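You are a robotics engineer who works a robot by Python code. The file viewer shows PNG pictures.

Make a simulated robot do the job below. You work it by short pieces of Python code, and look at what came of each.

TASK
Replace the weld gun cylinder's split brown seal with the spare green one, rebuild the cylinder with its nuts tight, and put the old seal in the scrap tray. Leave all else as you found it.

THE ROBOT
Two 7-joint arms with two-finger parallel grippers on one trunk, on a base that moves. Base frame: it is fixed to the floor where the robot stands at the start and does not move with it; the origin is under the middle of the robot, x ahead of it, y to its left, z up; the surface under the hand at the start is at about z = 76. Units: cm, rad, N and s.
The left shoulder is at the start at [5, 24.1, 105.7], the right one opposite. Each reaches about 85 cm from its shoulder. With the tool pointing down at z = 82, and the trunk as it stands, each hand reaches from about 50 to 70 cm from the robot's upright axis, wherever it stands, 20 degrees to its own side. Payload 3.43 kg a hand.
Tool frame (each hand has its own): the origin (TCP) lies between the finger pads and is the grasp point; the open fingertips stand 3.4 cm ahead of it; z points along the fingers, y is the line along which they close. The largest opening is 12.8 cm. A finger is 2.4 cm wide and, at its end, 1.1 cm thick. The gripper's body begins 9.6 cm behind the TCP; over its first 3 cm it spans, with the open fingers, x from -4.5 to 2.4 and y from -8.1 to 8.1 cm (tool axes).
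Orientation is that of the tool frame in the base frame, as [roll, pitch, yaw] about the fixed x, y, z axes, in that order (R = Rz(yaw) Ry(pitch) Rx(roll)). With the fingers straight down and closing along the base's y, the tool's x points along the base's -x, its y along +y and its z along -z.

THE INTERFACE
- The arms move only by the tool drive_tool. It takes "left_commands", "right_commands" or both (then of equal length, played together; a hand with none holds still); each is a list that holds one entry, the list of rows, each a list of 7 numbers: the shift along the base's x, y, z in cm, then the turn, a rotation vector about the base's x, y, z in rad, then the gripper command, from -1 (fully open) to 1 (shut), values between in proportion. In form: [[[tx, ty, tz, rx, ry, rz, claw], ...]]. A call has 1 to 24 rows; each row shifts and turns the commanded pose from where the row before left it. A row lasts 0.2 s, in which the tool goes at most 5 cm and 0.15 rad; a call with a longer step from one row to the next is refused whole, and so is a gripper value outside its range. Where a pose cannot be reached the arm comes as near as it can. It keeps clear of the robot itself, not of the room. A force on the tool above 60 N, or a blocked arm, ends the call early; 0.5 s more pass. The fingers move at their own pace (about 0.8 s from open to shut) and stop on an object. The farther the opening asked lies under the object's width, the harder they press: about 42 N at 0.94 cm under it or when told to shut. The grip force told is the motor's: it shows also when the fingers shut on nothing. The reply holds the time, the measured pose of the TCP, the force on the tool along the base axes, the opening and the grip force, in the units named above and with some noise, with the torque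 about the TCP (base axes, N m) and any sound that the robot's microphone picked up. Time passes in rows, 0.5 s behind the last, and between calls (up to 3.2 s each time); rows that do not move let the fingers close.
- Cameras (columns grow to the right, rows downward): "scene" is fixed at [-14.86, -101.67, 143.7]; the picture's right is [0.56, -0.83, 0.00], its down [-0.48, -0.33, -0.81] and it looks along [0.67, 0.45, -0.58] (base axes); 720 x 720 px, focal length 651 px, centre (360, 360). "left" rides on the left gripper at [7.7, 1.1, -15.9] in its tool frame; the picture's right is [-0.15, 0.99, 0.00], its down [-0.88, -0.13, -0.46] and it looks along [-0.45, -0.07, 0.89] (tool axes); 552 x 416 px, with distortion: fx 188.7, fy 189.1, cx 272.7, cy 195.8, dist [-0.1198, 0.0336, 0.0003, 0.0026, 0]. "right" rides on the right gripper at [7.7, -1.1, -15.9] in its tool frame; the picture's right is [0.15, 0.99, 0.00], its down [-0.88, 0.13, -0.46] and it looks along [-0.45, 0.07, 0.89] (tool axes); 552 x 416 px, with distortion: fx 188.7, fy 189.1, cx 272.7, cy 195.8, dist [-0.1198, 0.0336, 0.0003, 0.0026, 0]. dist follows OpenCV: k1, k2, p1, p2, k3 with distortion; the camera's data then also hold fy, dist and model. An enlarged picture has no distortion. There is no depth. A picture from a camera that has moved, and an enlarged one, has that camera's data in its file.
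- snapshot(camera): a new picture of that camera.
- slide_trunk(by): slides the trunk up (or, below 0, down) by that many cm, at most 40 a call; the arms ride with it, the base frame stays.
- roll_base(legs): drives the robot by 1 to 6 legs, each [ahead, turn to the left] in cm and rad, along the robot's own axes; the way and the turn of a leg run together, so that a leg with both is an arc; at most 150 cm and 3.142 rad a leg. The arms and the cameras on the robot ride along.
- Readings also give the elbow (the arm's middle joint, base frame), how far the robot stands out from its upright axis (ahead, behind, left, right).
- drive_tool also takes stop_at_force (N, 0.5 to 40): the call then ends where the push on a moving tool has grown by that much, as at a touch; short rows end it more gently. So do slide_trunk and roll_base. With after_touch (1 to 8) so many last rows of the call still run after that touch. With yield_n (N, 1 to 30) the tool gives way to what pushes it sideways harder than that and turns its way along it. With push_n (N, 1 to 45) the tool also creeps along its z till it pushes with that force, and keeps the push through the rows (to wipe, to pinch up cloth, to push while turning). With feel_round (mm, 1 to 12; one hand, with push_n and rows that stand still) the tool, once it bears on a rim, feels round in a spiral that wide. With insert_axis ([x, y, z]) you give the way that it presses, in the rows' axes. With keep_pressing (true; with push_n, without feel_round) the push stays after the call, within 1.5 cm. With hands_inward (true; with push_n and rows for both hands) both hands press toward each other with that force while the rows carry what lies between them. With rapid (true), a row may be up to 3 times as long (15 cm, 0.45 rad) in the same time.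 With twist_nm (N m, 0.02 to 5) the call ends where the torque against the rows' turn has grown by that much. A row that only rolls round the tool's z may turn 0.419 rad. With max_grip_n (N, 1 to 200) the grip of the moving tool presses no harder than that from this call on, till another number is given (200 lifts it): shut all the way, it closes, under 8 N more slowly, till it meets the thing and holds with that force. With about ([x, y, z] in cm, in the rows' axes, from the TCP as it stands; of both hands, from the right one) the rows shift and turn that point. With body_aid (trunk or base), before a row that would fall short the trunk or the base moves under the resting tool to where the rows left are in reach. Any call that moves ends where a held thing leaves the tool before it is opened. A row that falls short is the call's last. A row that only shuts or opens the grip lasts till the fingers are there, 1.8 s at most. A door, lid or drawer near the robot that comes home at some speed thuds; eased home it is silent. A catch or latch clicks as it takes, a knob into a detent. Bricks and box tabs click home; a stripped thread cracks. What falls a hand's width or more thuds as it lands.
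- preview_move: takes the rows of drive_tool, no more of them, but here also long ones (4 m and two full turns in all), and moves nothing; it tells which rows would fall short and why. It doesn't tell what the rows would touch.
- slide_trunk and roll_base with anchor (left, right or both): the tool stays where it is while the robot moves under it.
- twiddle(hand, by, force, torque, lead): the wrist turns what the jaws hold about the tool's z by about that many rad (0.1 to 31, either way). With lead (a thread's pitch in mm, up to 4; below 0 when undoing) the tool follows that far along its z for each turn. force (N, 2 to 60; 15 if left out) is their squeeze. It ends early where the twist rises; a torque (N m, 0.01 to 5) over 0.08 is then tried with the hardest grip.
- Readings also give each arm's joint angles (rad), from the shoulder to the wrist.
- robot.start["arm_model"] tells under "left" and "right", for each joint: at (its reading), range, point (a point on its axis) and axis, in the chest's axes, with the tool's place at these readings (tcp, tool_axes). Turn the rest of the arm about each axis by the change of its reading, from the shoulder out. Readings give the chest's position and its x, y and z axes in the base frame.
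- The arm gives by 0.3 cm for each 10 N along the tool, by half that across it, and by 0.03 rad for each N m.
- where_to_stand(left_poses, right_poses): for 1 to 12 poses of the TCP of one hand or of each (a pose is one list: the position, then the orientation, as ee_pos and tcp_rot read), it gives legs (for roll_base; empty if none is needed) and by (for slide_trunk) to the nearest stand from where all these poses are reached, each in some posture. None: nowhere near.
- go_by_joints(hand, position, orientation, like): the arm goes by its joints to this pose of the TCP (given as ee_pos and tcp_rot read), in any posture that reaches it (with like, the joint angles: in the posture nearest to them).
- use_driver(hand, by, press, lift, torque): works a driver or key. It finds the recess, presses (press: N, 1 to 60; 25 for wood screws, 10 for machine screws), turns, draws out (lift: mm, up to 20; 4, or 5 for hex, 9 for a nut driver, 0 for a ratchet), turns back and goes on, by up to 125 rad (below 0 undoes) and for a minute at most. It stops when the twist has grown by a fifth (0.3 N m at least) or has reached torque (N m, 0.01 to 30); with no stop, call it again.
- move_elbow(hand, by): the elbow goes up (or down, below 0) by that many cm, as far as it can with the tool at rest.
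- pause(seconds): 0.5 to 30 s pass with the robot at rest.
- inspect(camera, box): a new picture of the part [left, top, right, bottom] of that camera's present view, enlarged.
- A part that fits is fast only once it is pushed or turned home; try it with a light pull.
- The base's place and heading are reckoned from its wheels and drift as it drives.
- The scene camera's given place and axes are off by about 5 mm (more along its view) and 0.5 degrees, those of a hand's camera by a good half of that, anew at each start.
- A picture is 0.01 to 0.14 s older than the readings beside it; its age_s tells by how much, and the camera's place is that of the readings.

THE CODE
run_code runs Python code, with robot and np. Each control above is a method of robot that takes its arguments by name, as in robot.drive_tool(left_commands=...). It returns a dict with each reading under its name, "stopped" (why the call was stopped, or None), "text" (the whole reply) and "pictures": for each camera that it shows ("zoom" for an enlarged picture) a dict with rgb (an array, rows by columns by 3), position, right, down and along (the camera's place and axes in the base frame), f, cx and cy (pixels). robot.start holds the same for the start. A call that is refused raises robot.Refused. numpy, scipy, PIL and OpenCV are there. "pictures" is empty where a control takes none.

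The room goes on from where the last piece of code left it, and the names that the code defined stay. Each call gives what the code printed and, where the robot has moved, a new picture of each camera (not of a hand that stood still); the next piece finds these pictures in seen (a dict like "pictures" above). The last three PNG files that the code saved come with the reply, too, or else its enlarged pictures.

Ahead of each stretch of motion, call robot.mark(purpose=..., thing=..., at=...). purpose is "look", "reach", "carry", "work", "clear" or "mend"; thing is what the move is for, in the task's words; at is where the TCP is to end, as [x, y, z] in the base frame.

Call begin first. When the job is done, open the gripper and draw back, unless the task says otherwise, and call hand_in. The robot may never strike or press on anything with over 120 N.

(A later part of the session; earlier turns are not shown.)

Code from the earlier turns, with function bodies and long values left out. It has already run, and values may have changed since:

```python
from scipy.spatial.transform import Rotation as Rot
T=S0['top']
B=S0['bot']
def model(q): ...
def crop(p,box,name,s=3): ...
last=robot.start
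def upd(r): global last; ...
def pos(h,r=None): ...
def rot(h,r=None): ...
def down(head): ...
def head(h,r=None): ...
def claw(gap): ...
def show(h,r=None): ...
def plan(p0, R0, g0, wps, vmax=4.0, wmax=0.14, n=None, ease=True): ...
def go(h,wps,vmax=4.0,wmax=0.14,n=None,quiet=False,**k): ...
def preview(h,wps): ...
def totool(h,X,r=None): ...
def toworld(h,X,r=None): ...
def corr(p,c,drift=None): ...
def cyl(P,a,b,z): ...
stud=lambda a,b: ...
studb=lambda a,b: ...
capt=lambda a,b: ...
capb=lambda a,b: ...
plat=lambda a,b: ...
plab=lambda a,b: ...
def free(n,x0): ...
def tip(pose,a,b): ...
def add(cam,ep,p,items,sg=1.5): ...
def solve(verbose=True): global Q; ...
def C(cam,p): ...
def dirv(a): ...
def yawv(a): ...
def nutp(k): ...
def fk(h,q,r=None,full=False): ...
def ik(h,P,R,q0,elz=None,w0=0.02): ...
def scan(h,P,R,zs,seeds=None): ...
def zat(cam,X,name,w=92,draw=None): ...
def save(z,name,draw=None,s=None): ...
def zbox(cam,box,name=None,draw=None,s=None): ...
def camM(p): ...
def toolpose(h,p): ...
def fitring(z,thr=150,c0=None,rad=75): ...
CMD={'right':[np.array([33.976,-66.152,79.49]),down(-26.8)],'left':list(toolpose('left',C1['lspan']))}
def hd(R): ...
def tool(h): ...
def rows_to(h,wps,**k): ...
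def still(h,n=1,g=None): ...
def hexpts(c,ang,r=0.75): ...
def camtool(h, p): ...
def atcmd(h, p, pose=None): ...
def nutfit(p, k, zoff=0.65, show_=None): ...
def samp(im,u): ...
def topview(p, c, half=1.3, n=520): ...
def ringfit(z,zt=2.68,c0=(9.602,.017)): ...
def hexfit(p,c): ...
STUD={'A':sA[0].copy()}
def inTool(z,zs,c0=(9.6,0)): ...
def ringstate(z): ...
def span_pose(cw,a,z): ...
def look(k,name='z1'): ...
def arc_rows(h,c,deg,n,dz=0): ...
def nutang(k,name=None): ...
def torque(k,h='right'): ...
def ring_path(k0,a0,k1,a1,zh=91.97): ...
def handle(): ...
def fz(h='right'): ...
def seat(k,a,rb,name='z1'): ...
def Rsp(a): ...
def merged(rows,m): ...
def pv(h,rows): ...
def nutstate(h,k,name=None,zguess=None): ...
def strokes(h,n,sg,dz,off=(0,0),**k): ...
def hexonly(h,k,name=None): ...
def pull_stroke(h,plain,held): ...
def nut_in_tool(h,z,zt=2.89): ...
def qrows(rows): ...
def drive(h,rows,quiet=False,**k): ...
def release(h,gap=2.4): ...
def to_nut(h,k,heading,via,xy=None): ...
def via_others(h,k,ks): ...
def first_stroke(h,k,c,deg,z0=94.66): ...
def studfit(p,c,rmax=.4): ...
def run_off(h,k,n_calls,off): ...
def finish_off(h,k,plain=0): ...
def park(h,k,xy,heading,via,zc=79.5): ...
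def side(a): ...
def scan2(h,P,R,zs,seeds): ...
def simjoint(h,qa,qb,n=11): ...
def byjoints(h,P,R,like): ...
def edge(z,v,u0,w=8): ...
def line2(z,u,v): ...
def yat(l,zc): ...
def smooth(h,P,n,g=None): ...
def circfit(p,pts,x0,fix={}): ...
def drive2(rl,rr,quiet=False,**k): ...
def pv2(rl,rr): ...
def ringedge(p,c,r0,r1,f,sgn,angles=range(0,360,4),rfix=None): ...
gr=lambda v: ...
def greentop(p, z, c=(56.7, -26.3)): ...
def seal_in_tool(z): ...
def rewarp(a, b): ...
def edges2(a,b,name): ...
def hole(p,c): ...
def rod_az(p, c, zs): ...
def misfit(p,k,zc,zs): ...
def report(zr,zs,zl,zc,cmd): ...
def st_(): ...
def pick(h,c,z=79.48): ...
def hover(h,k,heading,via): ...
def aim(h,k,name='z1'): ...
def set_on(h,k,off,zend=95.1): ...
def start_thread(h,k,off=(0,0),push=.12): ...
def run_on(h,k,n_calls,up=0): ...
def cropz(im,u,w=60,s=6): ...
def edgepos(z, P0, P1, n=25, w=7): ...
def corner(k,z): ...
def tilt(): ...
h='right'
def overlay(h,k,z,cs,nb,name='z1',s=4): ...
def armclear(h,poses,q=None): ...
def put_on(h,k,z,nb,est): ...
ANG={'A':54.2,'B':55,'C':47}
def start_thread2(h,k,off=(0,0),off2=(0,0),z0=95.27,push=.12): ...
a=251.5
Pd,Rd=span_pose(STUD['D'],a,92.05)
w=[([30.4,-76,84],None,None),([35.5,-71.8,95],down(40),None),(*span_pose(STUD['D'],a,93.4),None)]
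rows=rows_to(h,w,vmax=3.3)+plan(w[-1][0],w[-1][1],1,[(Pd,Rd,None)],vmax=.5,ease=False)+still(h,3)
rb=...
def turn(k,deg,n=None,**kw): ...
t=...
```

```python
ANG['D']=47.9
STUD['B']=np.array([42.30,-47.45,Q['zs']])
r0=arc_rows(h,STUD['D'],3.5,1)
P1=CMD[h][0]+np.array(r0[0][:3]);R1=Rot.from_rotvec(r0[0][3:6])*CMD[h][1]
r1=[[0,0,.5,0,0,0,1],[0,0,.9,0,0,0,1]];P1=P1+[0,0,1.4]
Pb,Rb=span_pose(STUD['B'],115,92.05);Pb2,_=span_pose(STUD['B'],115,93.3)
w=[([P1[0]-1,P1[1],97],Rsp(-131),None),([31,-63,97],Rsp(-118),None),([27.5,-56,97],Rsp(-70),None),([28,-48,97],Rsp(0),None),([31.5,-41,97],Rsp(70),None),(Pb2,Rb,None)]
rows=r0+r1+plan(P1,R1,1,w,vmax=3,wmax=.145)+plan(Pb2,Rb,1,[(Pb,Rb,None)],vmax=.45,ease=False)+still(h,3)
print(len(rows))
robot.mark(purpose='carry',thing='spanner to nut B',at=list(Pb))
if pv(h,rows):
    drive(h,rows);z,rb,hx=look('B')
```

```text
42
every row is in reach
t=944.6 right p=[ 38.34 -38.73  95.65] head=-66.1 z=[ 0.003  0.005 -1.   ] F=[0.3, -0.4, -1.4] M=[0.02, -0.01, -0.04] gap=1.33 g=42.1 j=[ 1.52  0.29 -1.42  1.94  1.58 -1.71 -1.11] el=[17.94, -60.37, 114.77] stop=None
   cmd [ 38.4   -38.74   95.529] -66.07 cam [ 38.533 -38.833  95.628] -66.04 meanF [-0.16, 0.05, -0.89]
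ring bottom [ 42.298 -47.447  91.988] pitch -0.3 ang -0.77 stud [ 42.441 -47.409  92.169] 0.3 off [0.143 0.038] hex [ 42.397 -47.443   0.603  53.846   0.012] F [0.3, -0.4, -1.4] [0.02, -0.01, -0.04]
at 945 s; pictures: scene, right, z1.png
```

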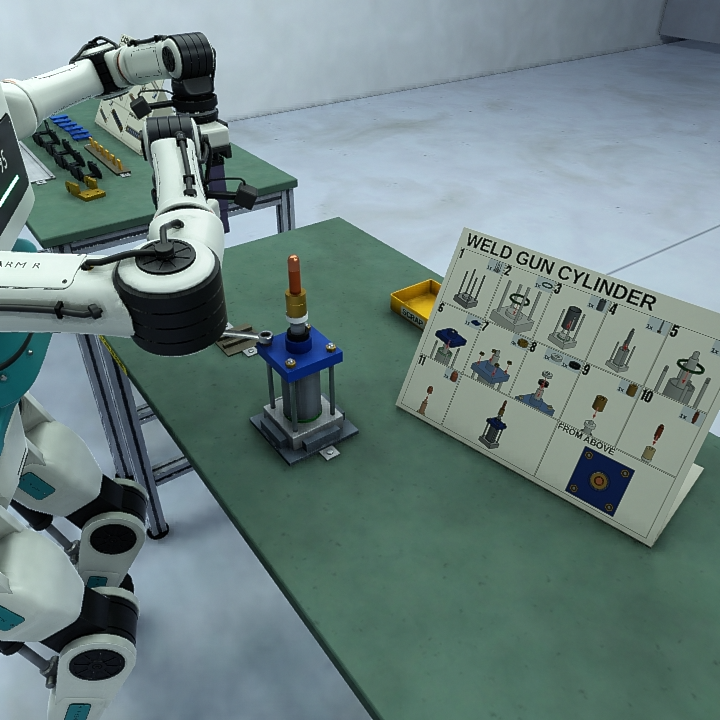

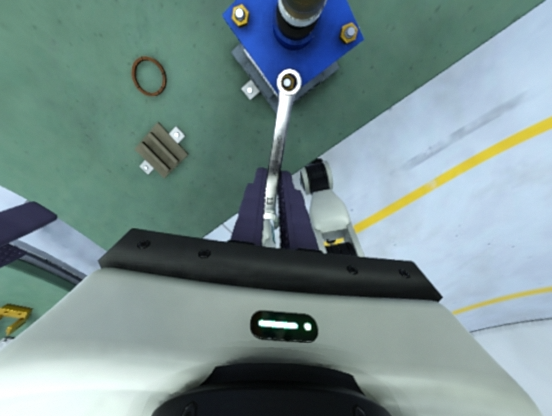

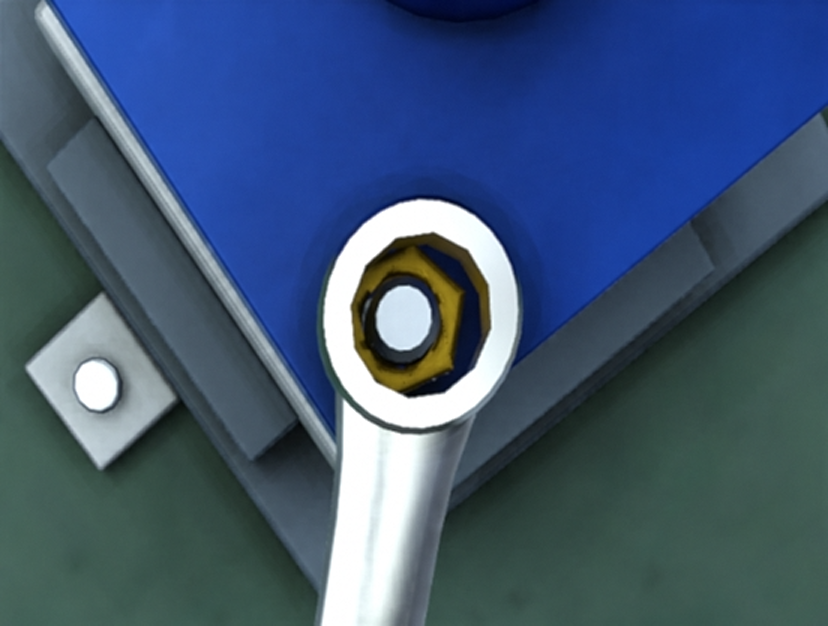

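```python
robot.mark(purpose='work',thing='tighten nut B with the spanner',at=list(span_pose(STUD['B'],65,91.35)[0]))
ok=seat('B',114.5,rb)
armclear(h,[span_pose(STUD['B'],a,91.35) for a in(100,80,60,40)])
```

```text
ring bottom [ 42.425 -47.411  91.732] pitch -0.45 ang -0.62 stud [ 42.408 -47.43   92.169] 0.301 off [-0.017 -0.018] hex [ 42.419 -47.433   0.629  54.815   0.007] F [0.3, -0.8, -0.3] [0.01, -0.03, -0.03]
   fz -0.42
ring bottom [ 42.425 -47.403  91.433] pitch -0.15 ang -0.78 stud [ 42.406 -47.419  92.169] 0.3 off [-0.019 -0.016] hex [ 42.414 -47.4     0.617  54.634   0.007] F [0.2, 0.1, -0.3] [0.0, 0.0, 0.01]
seated True None -0.54
[ 40.8 -38.   94.8] err 0.0 j [ 1.51  0.21 -1.44  1.85  1.55 -1.7  -0.87] el [ 19.9 -59.1 114.6] wr [ 40.8 -37.9 118.4] forearm-electrode 17.0
[ 44.2 -38.   94.8] err 0.0 j [ 1.52  0.14 -1.44  1.7   1.53 -1.7  -0.6 ] el [ 21.7 -57.6 114.7] wr [ 44.2 -38.  118.4] forearm-electrode 15.7
[ 47.3 -39.2  94.8] err 0.0 j [ 1.52  0.08 -1.44  1.54  1.52 -1.7  -0.35] el [ 23.  -56.4 114.9] wr [ 47.3 -39.2 118.4] forearm-electrode 14.5
[ 49.8 -41.4  94.8] err 0.0 j [ 1.53  0.05 -1.44  1.4   1.51 -1.69 -0.11] el [ 23.7 -55.7 115. ] wr [ 49.8 -41.3 118.4] forearm-electrode 13.4
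at 947 s; pictures: scene, right, z1.png
```

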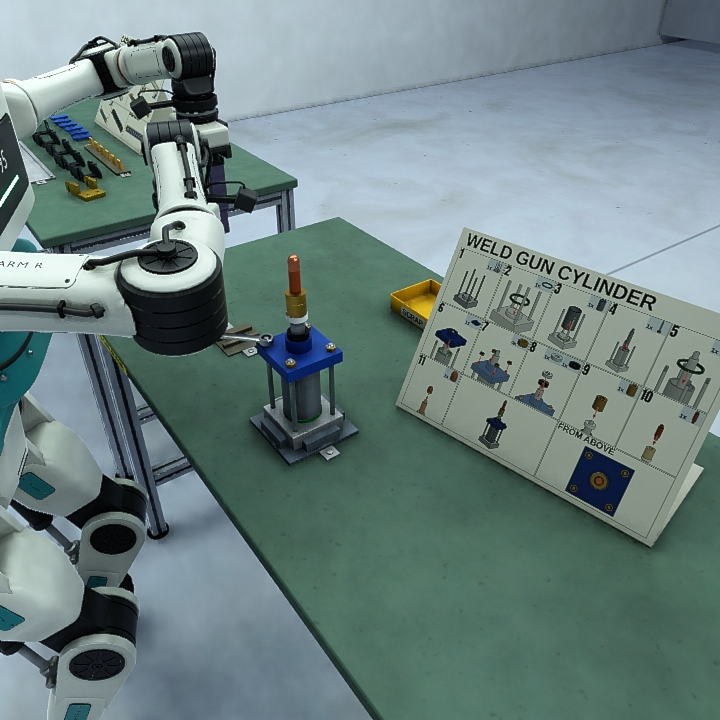

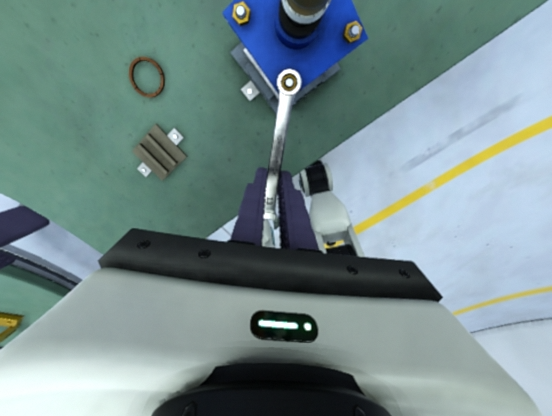

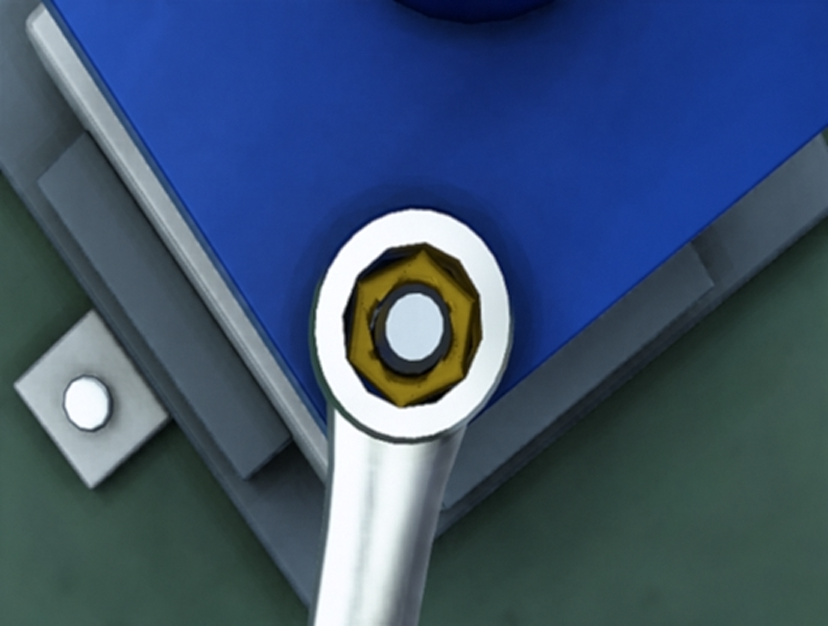

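```python
t=turn('B',-18);print(nutang('B'))
for i in range(4):
    if t>.75 or last['stopped']: break
    t=turn('B',-12 if t<.45 else -8);print(nutang('B','z1'))
```

```text
B handle 96.6 T 0.08 F [-0.6, 1.2, 0.5] M [-0.02, 0.01, 0.03] j7 -0.827 None []
(np.float64(40.4), array([ 9.54, -0.03]), np.float64(-0.2), np.float64(-0.8))
B handle 84.6 T 0.06 F [-0.2, 1.7, -1.5] M [0.13, 0.04, 0.02] j7 -0.665 None []
(np.float64(28.3), array([ 9.55, -0.03]), np.float64(-0.4), np.float64(-0.7))
B handle 72.6 T 0.17 F [-1.6, 1.2, -0.5] M [0.06, 0.06, -0.01] j7 -0.511 None []
(np.float64(16.5), array([ 9.54, -0.03]), np.float64(-0.3), np.float64(-0.8))
B handle 60.6 T 0.3 F [-2.6, 1.0, -0.6] M [0.04, 0.05, 0.04] j7 -0.367 None []
(np.float64(5.1), array([ 9.54, -0.03]), np.float64(-0.2), np.float64(-0.8))
B handle 48.7 T 0.45 F [-2.3, 3.4, 1.1] M [-0.03, -0.04, 0.07] j7 -0.229 None []
(np.float64(53.2), array([ 9.53, -0.05]), np.float64(0.2), np.float64(-0.9))
at 952 s; pictures: scene, right, z1.png
```

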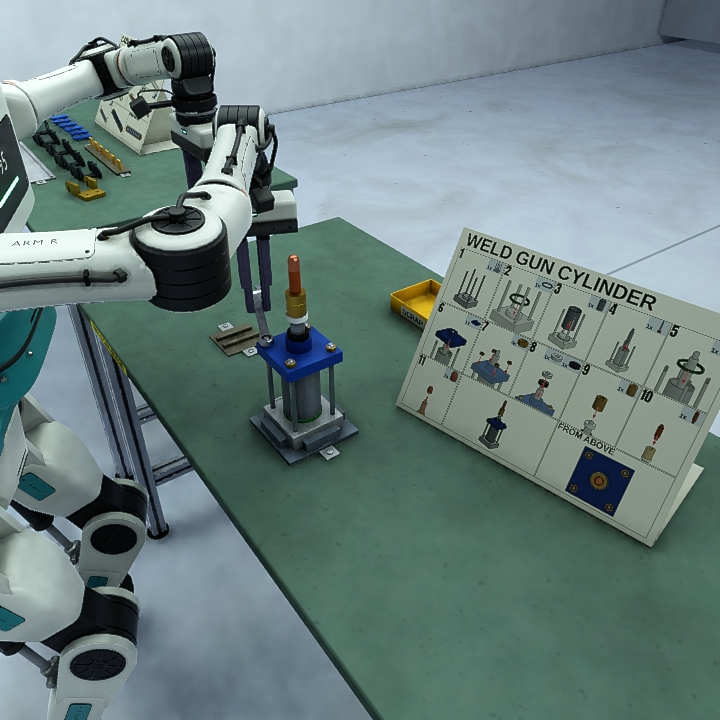

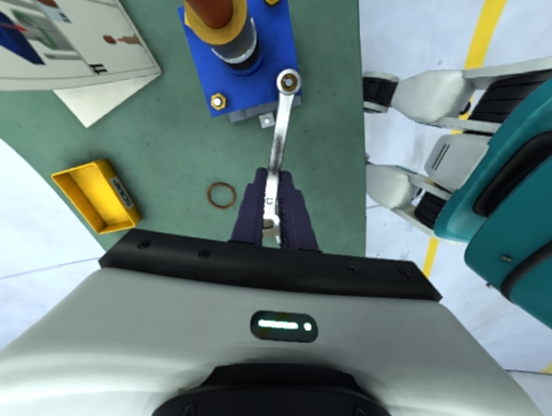

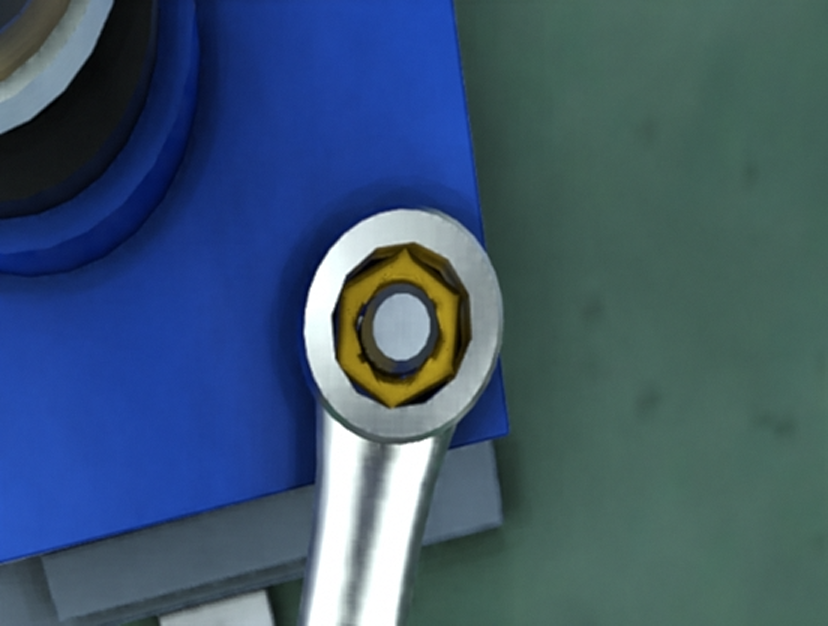

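```python
print(tilt())
zz=zbox('scene',[235,245,365,375]);edges2(zz,T,'z1')
z2=zbox('scene',[240,350,365,475]);edges2(z2,B,'z2');save(z2,'z3')
```

```text
{'far edge near C': np.float64(-0.68), 'far edge near D': np.float64(-0.42), 'AD low near A': np.float64(-0.45), 'AD low near D': np.float64(-0.14), 'AB low near A': np.float64(-0.42), 'AB low near B': np.float64(-0.8)}
at 952 s; pictures: z1.png, z2.png, z3.png
```

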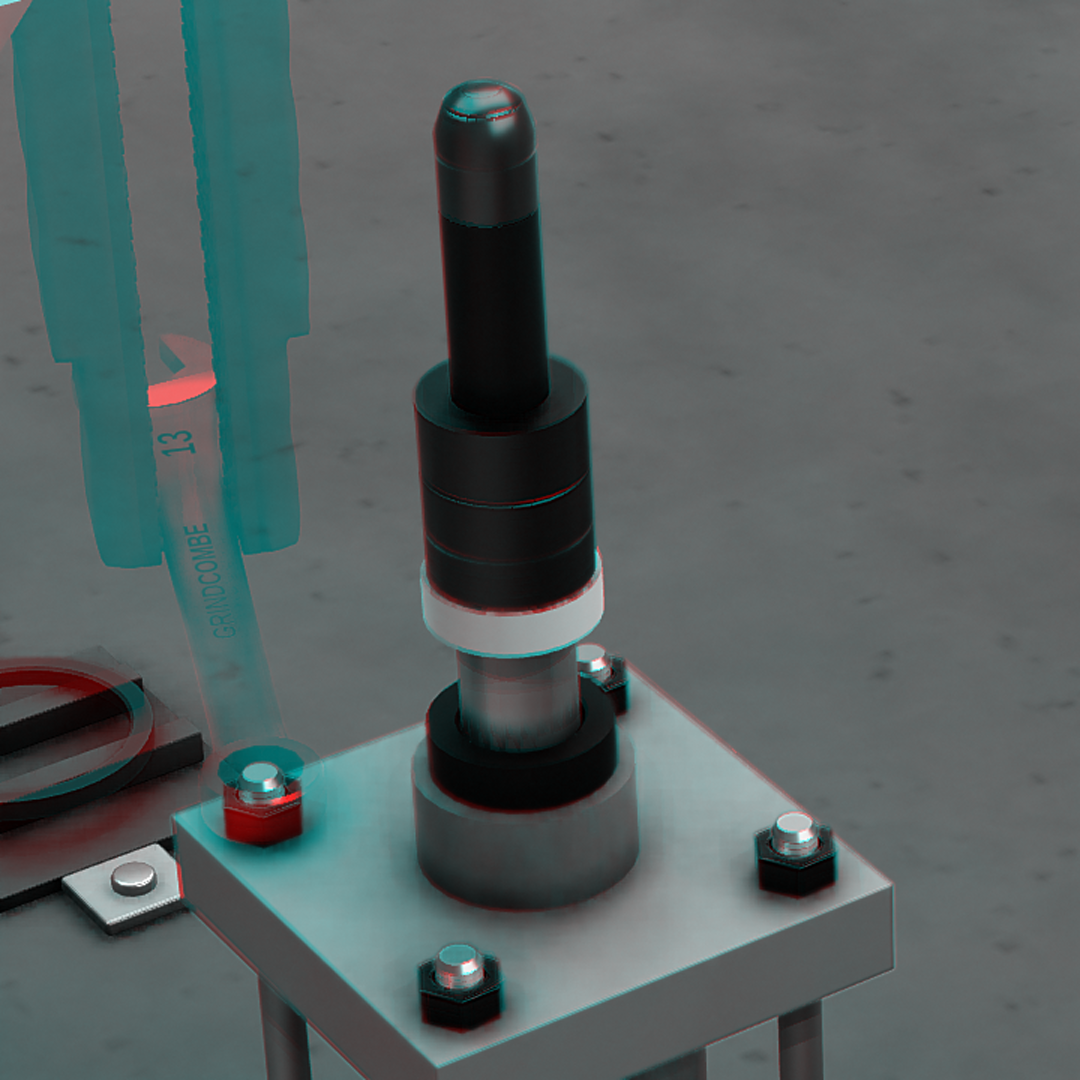

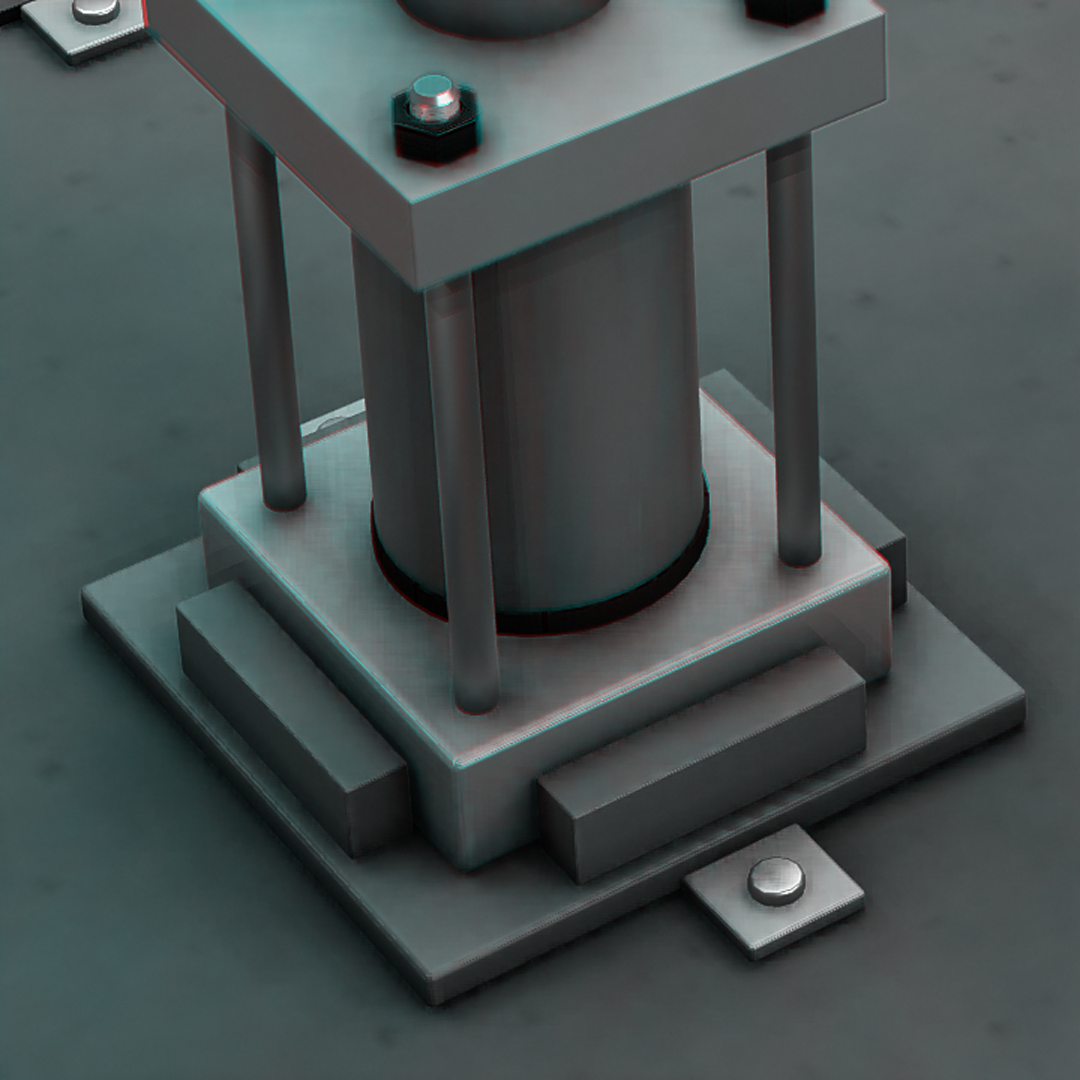

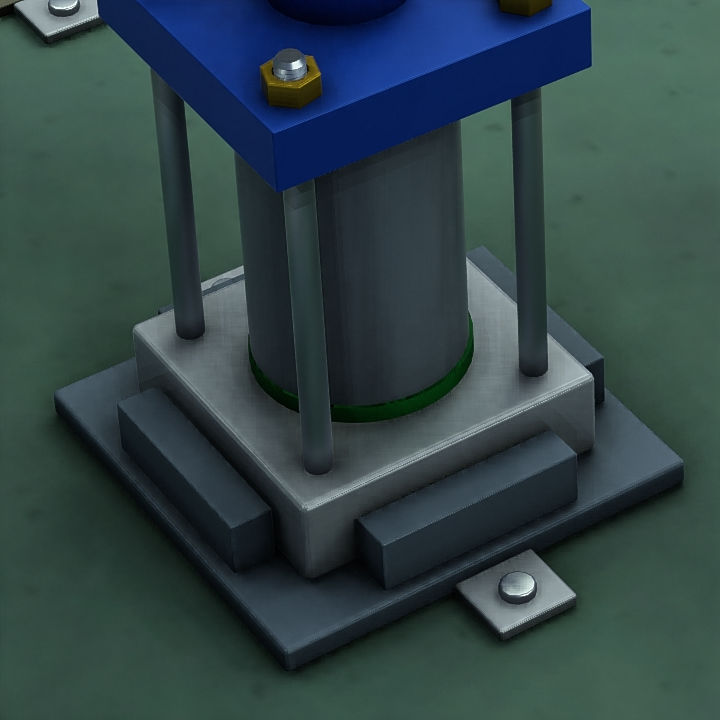

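```python
armclear(h,[span_pose(STUD['B'],a,91.35) for a in(30,15,0)])
for i in range(3):
    t=turn('B',-14);print(nutang('B','z1'))
    if t>1.15 or last['stopped']: break
```

```text
[ 50.7 -42.7  94.8] err 0.0 j [ 1.54  0.04 -1.44  1.32  1.51 -1.69 -0.  ] el [ 23.8 -55.5 115. ] wr [ 50.8 -42.7 118.4] forearm-electrode 12.9
[ 51.7 -45.   94.8] err 0.0 j [ 1.54  0.04 -1.43  1.24  1.5  -1.69  0.18] el [ 23.7 -55.5 115. ] wr [ 51.7 -45.  118.4] forearm-electrode 12.4
[ 52.  -47.5  94.8] err 0.0 j [ 1.54  0.06 -1.43  1.19  1.49 -1.69  0.37] el [ 23.3 -55.9 115. ] wr [ 52.  -47.5 118.4] forearm-electrode 12.0
B handle 34.7 T 0.75 F [-4.8, 4.0, -0.5] M [0.16, 0.08, 0.18] j7 -0.07 None []
(np.float64(39.6), array([ 9.53, -0.06]), np.float64(0.1), np.float64(-1.1))
B handle 20.7 T 0.89 F [-4.3, 3.3, -0.1] M [0.24, 0.07, 0.45] j7 0.093 None []
(np.float64(26.1), array([ 9.54, -0.09]), np.float64(-0.4), np.float64(-1.3))
B handle 6.7 T 1.13 F [-3.4, 5.7, -1.9] M [0.22, 0.03, 0.56] j7 0.264 None []
(np.float64(12.2), array([ 9.54, -0.12]), np.float64(-0.4), np.float64(-1.2))
at 955 s; pictures: scene, right, z1.png
```

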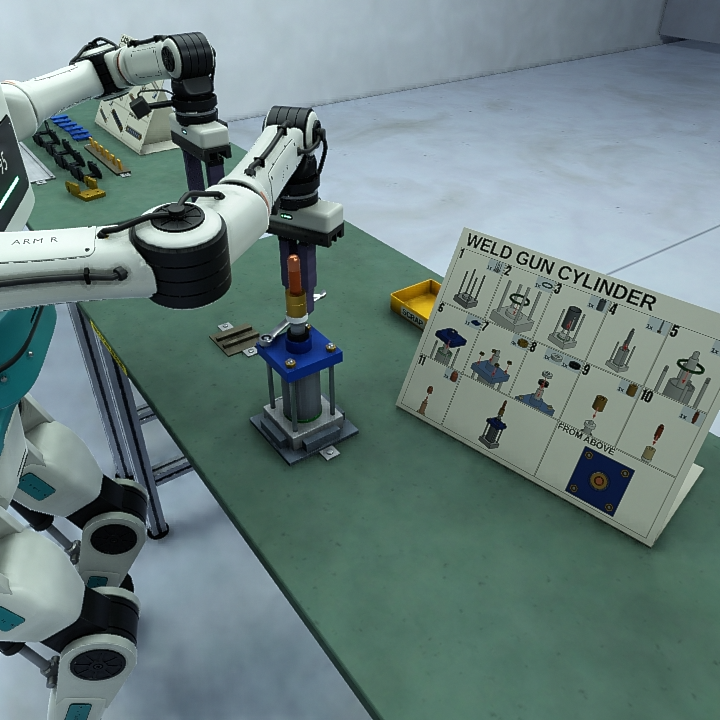

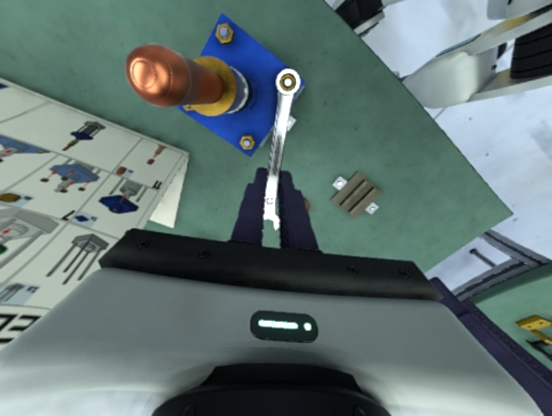

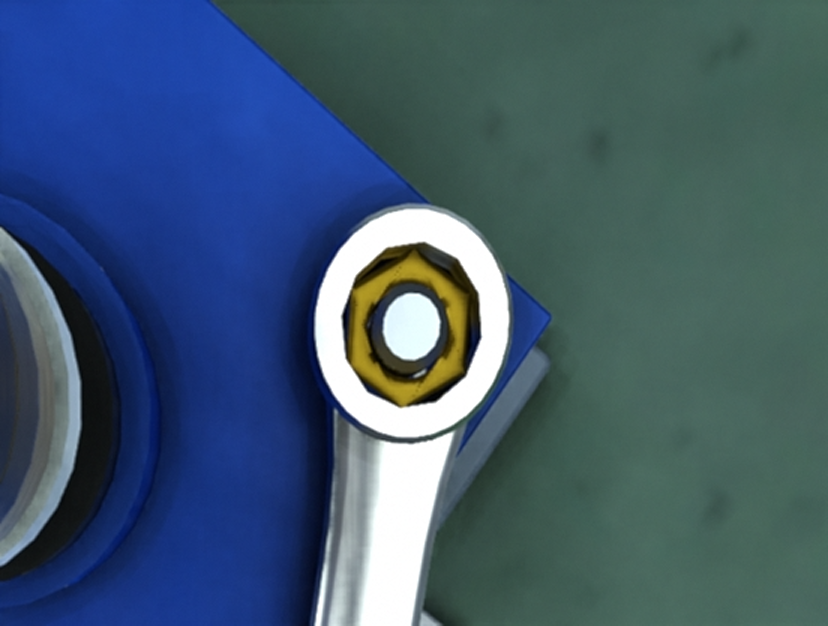

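```python
drive('right',arc_rows('right',STUD['B'],-11,4)+still('right',2),quiet=True)
print(handle(),torque('B'),last['right_mean force'],last['right_moment'],last['stopped'],nutang('B','z1'))
z=zat(h,nutp('C'),'z2');print(tilt())
```

```text
355.7098339591595 1.29 [-1.65, 7.65, -0.79] [0.18, 0.18, 0.58] None (np.float64(1.9), array([ 9.54, -0.15]), np.float64(-0.6), np.float64(-1.8))
{'far edge near C': np.float64(-0.54), 'far edge near D': np.float64(0.29), 'AD low near A': np.float64(-0.31), 'AD low near D': np.float64(0.45), 'AB low near A': np.float64(0.4), 'AB low near B': np.float64(-0.66)}
at 957 s; pictures: scene, right, z1.png, z2.png
```

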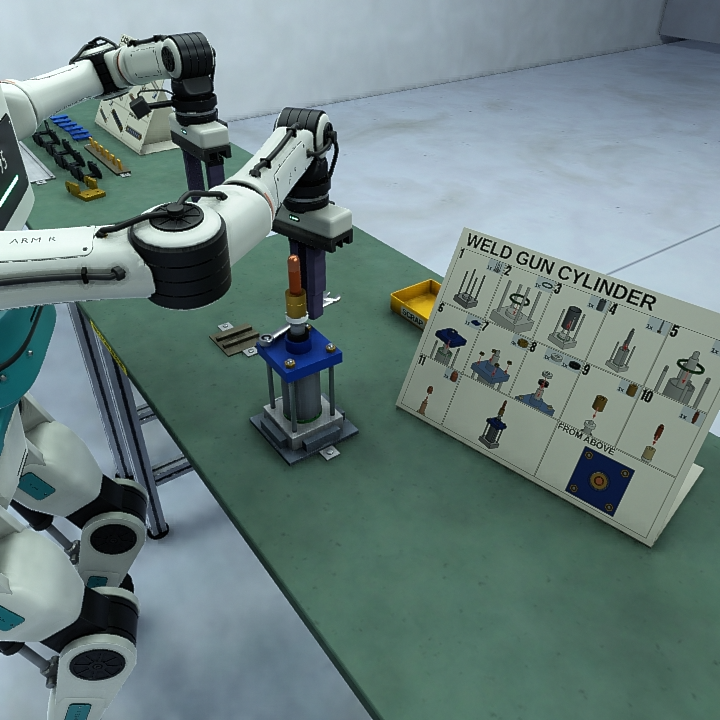

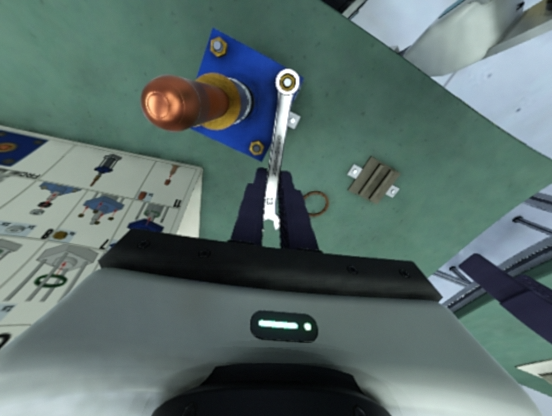

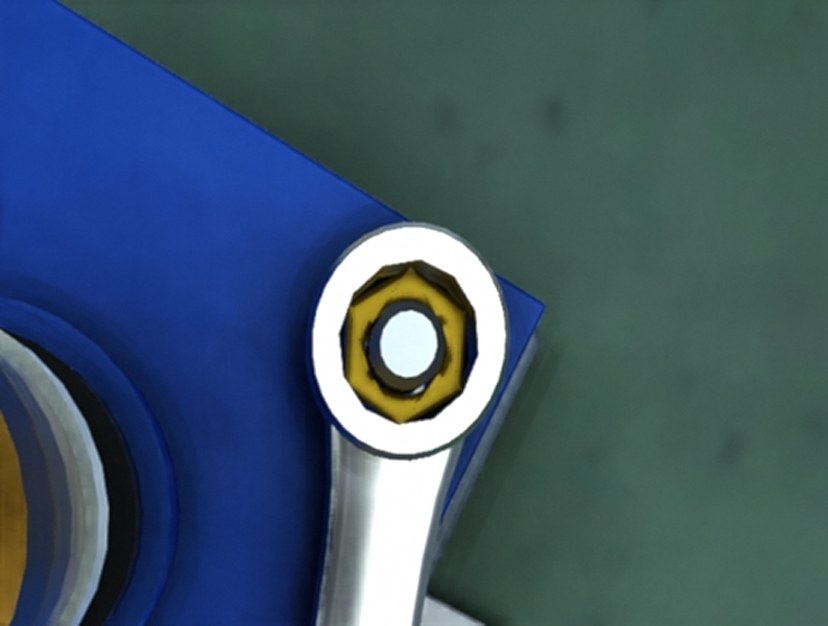

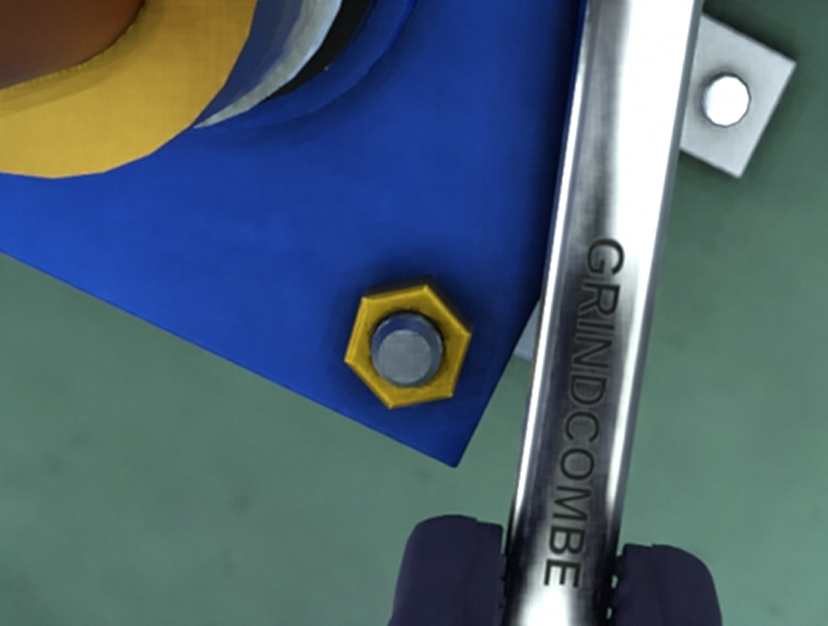

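```python
def reset_ring(k,a_new,back=5,zh=92.1):
    r0=arc_rows(h,STUD[k],back,2);P1=CMD[h][0].copy();R1=CMD[h][1]
    for r_ in r0: P1=P1+r_[:3];R1=Rot.from_rotvec(r_[3:6])*R1
    a0=handle()+back;da=(a_new-a0)%360;dz=span_pose(STUD[k],a_new,zh+.15)[0][2]-P1[2]
    r1=[[0,0,dz/2,0,0,0,1]]*2;P1=P1+[0,0,dz];n=int(np.ceil(da/8))
    w=[(*span_pose(STUD[k],a0+da*f,zh+.15*(f<.8)),None) for f in np.linspace(0,1,n+1)[1:]]
    return r0+r1+plan(P1,R1,1,w,vmax=3,wmax=.145)+still(h,3)
rows=reset_ring('B',62)
if pv(h,rows):
    drive(h,rows);z,rb,hx=look('B')
```

```text
every row is in reach
t=959.9 right p=[ 46.93 -39.24  95.68] head=-119.1 z=[-0.003 -0.009 -1.   ] F=[-0.6, -3.0, -0.8] M=[-0.07, -0.06, -0.24] gap=1.33 g=42.1 j=[ 1.54  0.09 -1.43  1.55  1.53 -1.71 -0.37] el=[22.79, -56.6, 115.18] stop=None
   cmd [ 46.98  -39.04   95.579] -118.78 cam [ 46.952 -39.285  95.457] -118.91 meanF [-0.32, -3.15, -0.68]
ring bottom [ 42.335 -47.345  91.631] pitch -2.92 ang -0.37 stud [ 42.334 -47.354  92.169] 0.3 off [-0.001 -0.009] hex [ 42.329 -47.363   0.632  56.96    0.009] F [-0.6, -3.0, -0.8] [-0.07, -0.06, -0.24]
at 960 s; pictures: scene, right, z1.png
```

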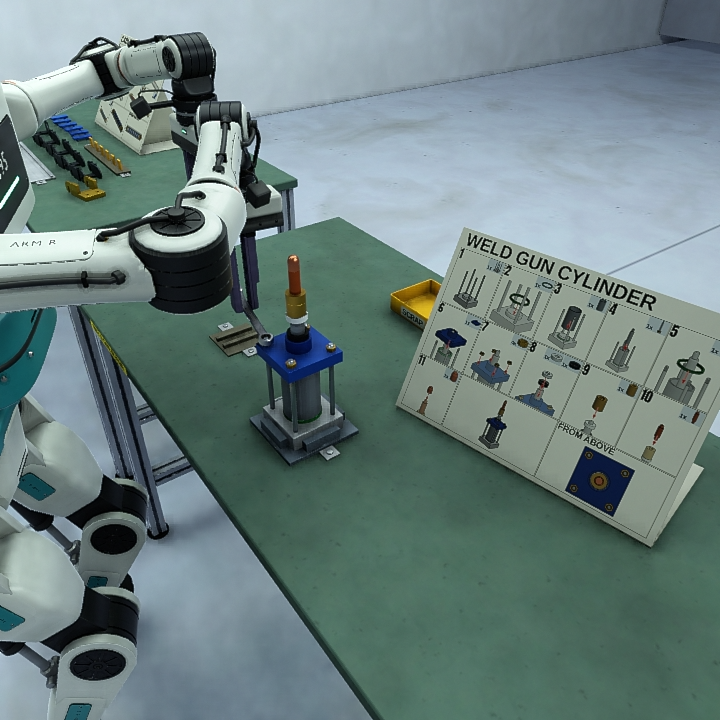

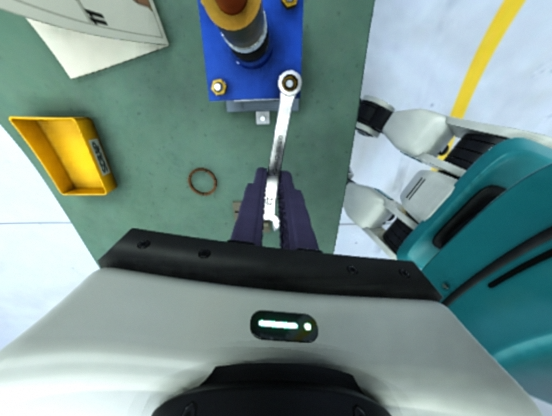

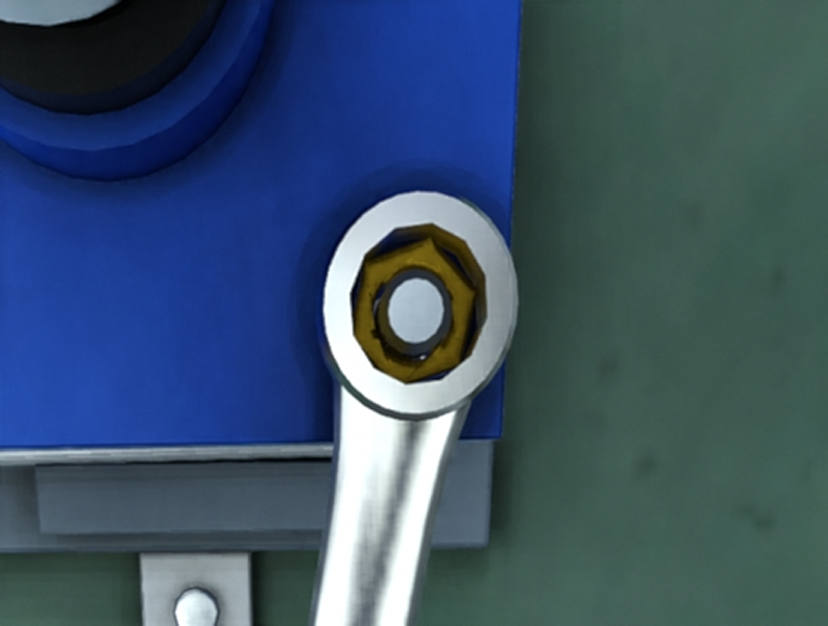

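```python
robot.mark(purpose='mend',thing='free the spanner from nut B',at=list(CMD[h][0]+[0,0,1]))
P,R=span_pose(STUD['B'],57,rb[2])
drive(h,rows_to(h,[(P,R,None)],n=2,ease=False)+still(h,2),quiet=True);print(torque('B'),last['right_mean force'],last['right_moment'])
drive(h,[[0,0,.3,0,0,0,1]]*2+still(h,2),quiet=True);print(last['right_mean force'])
z,rb,hx=look('B')
```

```text
-0.02 [-2.08, -1.55, -0.85] [-0.06, 0.08, -0.1]
[-0.09, 0.21, -0.88]
ring bottom [ 42.38  -47.388  92.233] pitch -2.91 ang -0.59 stud [ 42.209 -47.48   92.169] 0.301 off [-0.172 -0.092] hex [ 42.208 -47.482   0.644  56.815   0.008] F [0.5, -1.3, -0.2] [0.03, 0.0, -0.01]
at 962 s; pictures: scene, right, z1.png
```

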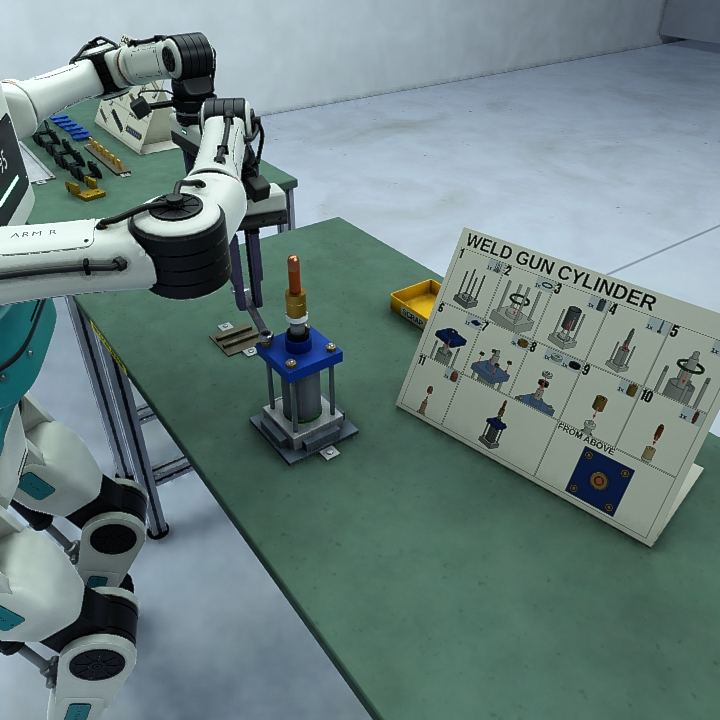

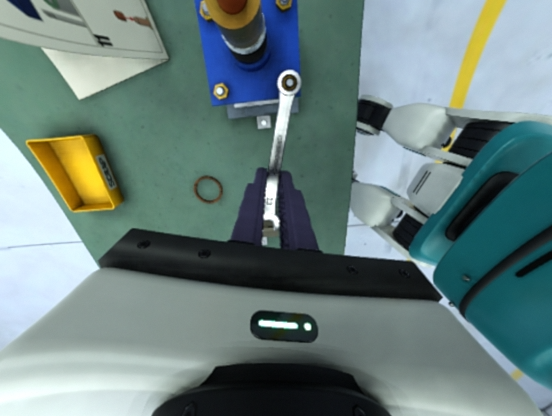

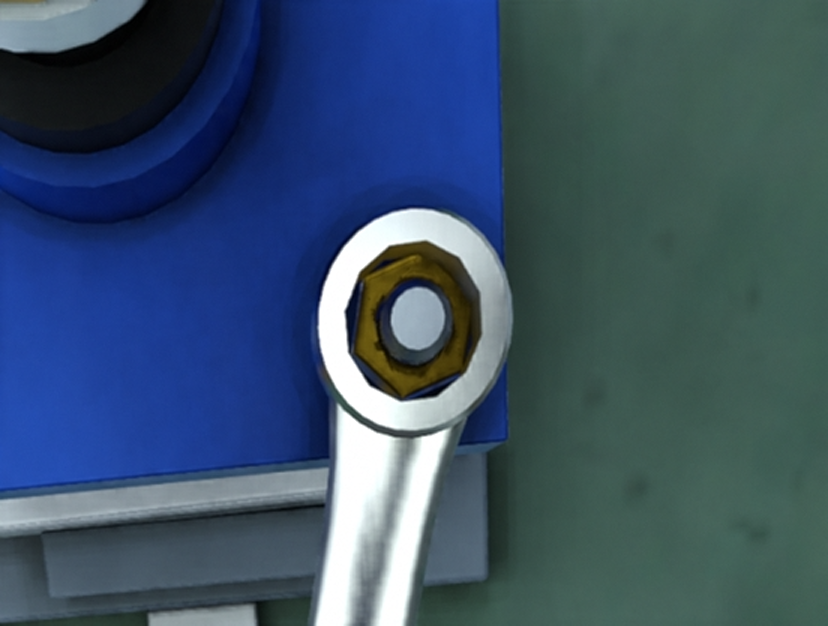

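```python
STUD['B'][:2]=[42.3,-47.45]
robot.mark(purpose='mend',thing='seat the spanner on nut B again',at=list(span_pose(STUD['B'],117,91.4)[0]))
w=[(*span_pose(STUD['B'],57+60*f,92.3 if f<.9 else 92.1),None) for f in np.linspace(0,1,9)[1:]]
drive(h,rows_to(h,w,vmax=3,wmax=.145)+still(h,3));z,rb,hx=look('B')
if rb[2]>91.95 and abs(hx[3]-57)<4: ok=seat('B',117,rb)
```

```text
t=964.3 right p=[ 38.13 -38.76  95.66] head=-63.7 z=[ 0.017 -0.049 -0.999] F=[-0.3, 0.3, -0.7] M=[-0.03, -0.04, 0.04] gap=1.32 g=41.8 j=[ 1.55  0.28 -1.44  1.97  1.56 -1.72 -1.11] el=[18.1, -60.29, 115.59] stop=None
   cmd [ 38.01  -38.76   95.579] -63.61 cam [ 38.027 -38.807  95.531] -63.47 meanF [-0.17, -0.23, -0.63]
ring bottom [ 42.308 -47.458  92.059] pitch -3.17 ang -0.74 stud [ 42.23  -47.47   92.169] 0.3 off [-0.078 -0.012] hex [ 42.251 -47.489   0.623  56.982   0.008] F [-0.3, 0.3, -0.7] [-0.03, -0.04, 0.04]
ring bottom [ 42.237 -47.467  91.76 ] pitch -3.18 ang -0.84 stud [ 42.221 -47.45   92.169] 0.302 off [-0.016  0.017] hex [ 42.231 -47.461   0.627  56.7     0.006] F [0.7, 0.4, -0.6] [-0.01, 0.02, -0.01]
   fz -0.53
ring bottom [ 42.25  -47.459  91.396] pitch -3.09 ang -0.76 stud [ 42.278 -47.456  92.169] 0.3 off [0.029 0.002] hex [ 42.28  -47.46    0.626  55.945   0.009] F [0.5, 1.2, -0.6] [-0.02, -0.06, 0.07]
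seated True None -0.41
at 967 s; pictures: scene, right, z1.png
```

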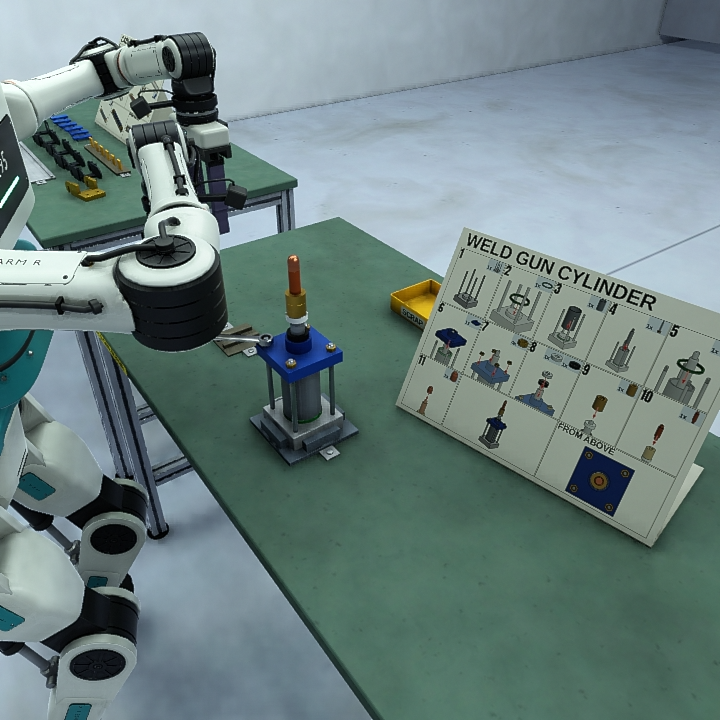

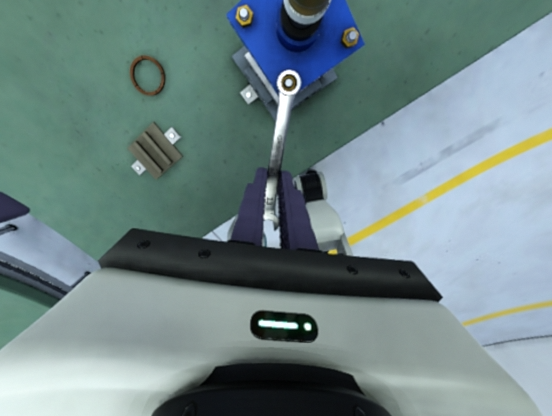

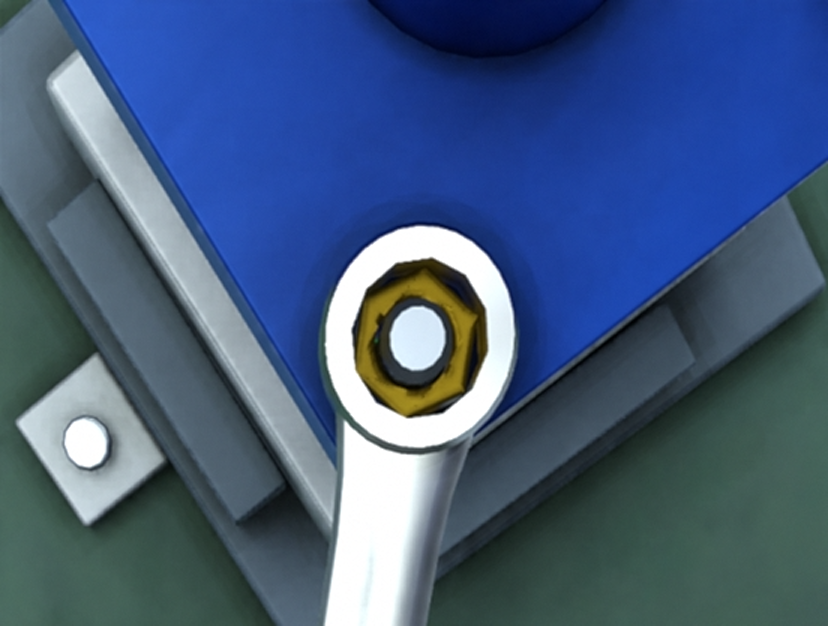

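```python
robot.mark(purpose='work',thing='tighten nut B with the spanner',at=list(span_pose(STUD['B'],39,91.4)[0]))
t=turn('B',-62,n=11);print(nutang('B'))
if t<1.42 and not last['stopped']: t=turn('B',-15);print(nutang('B','z1'))
```

```text
B handle 55.0 T 1.4 F [-7.1, 3.4, 0.7] M [0.15, 0.26, 0.65] j7 -0.307 None []
(np.float64(1.4), array([ 9.54, -0.07]), np.float64(2.3), np.float64(3.9))
B handle 40.0 T 1.63 F [-5.3, 6.0, 0.3] M [0.07, 0.17, 0.85] j7 -0.152 None []
(np.float64(45.8), array([ 9.5 , -0.05]), np.float64(1.8), np.float64(-10.4))
at 970 s; pictures: scene, right, z1.png
```

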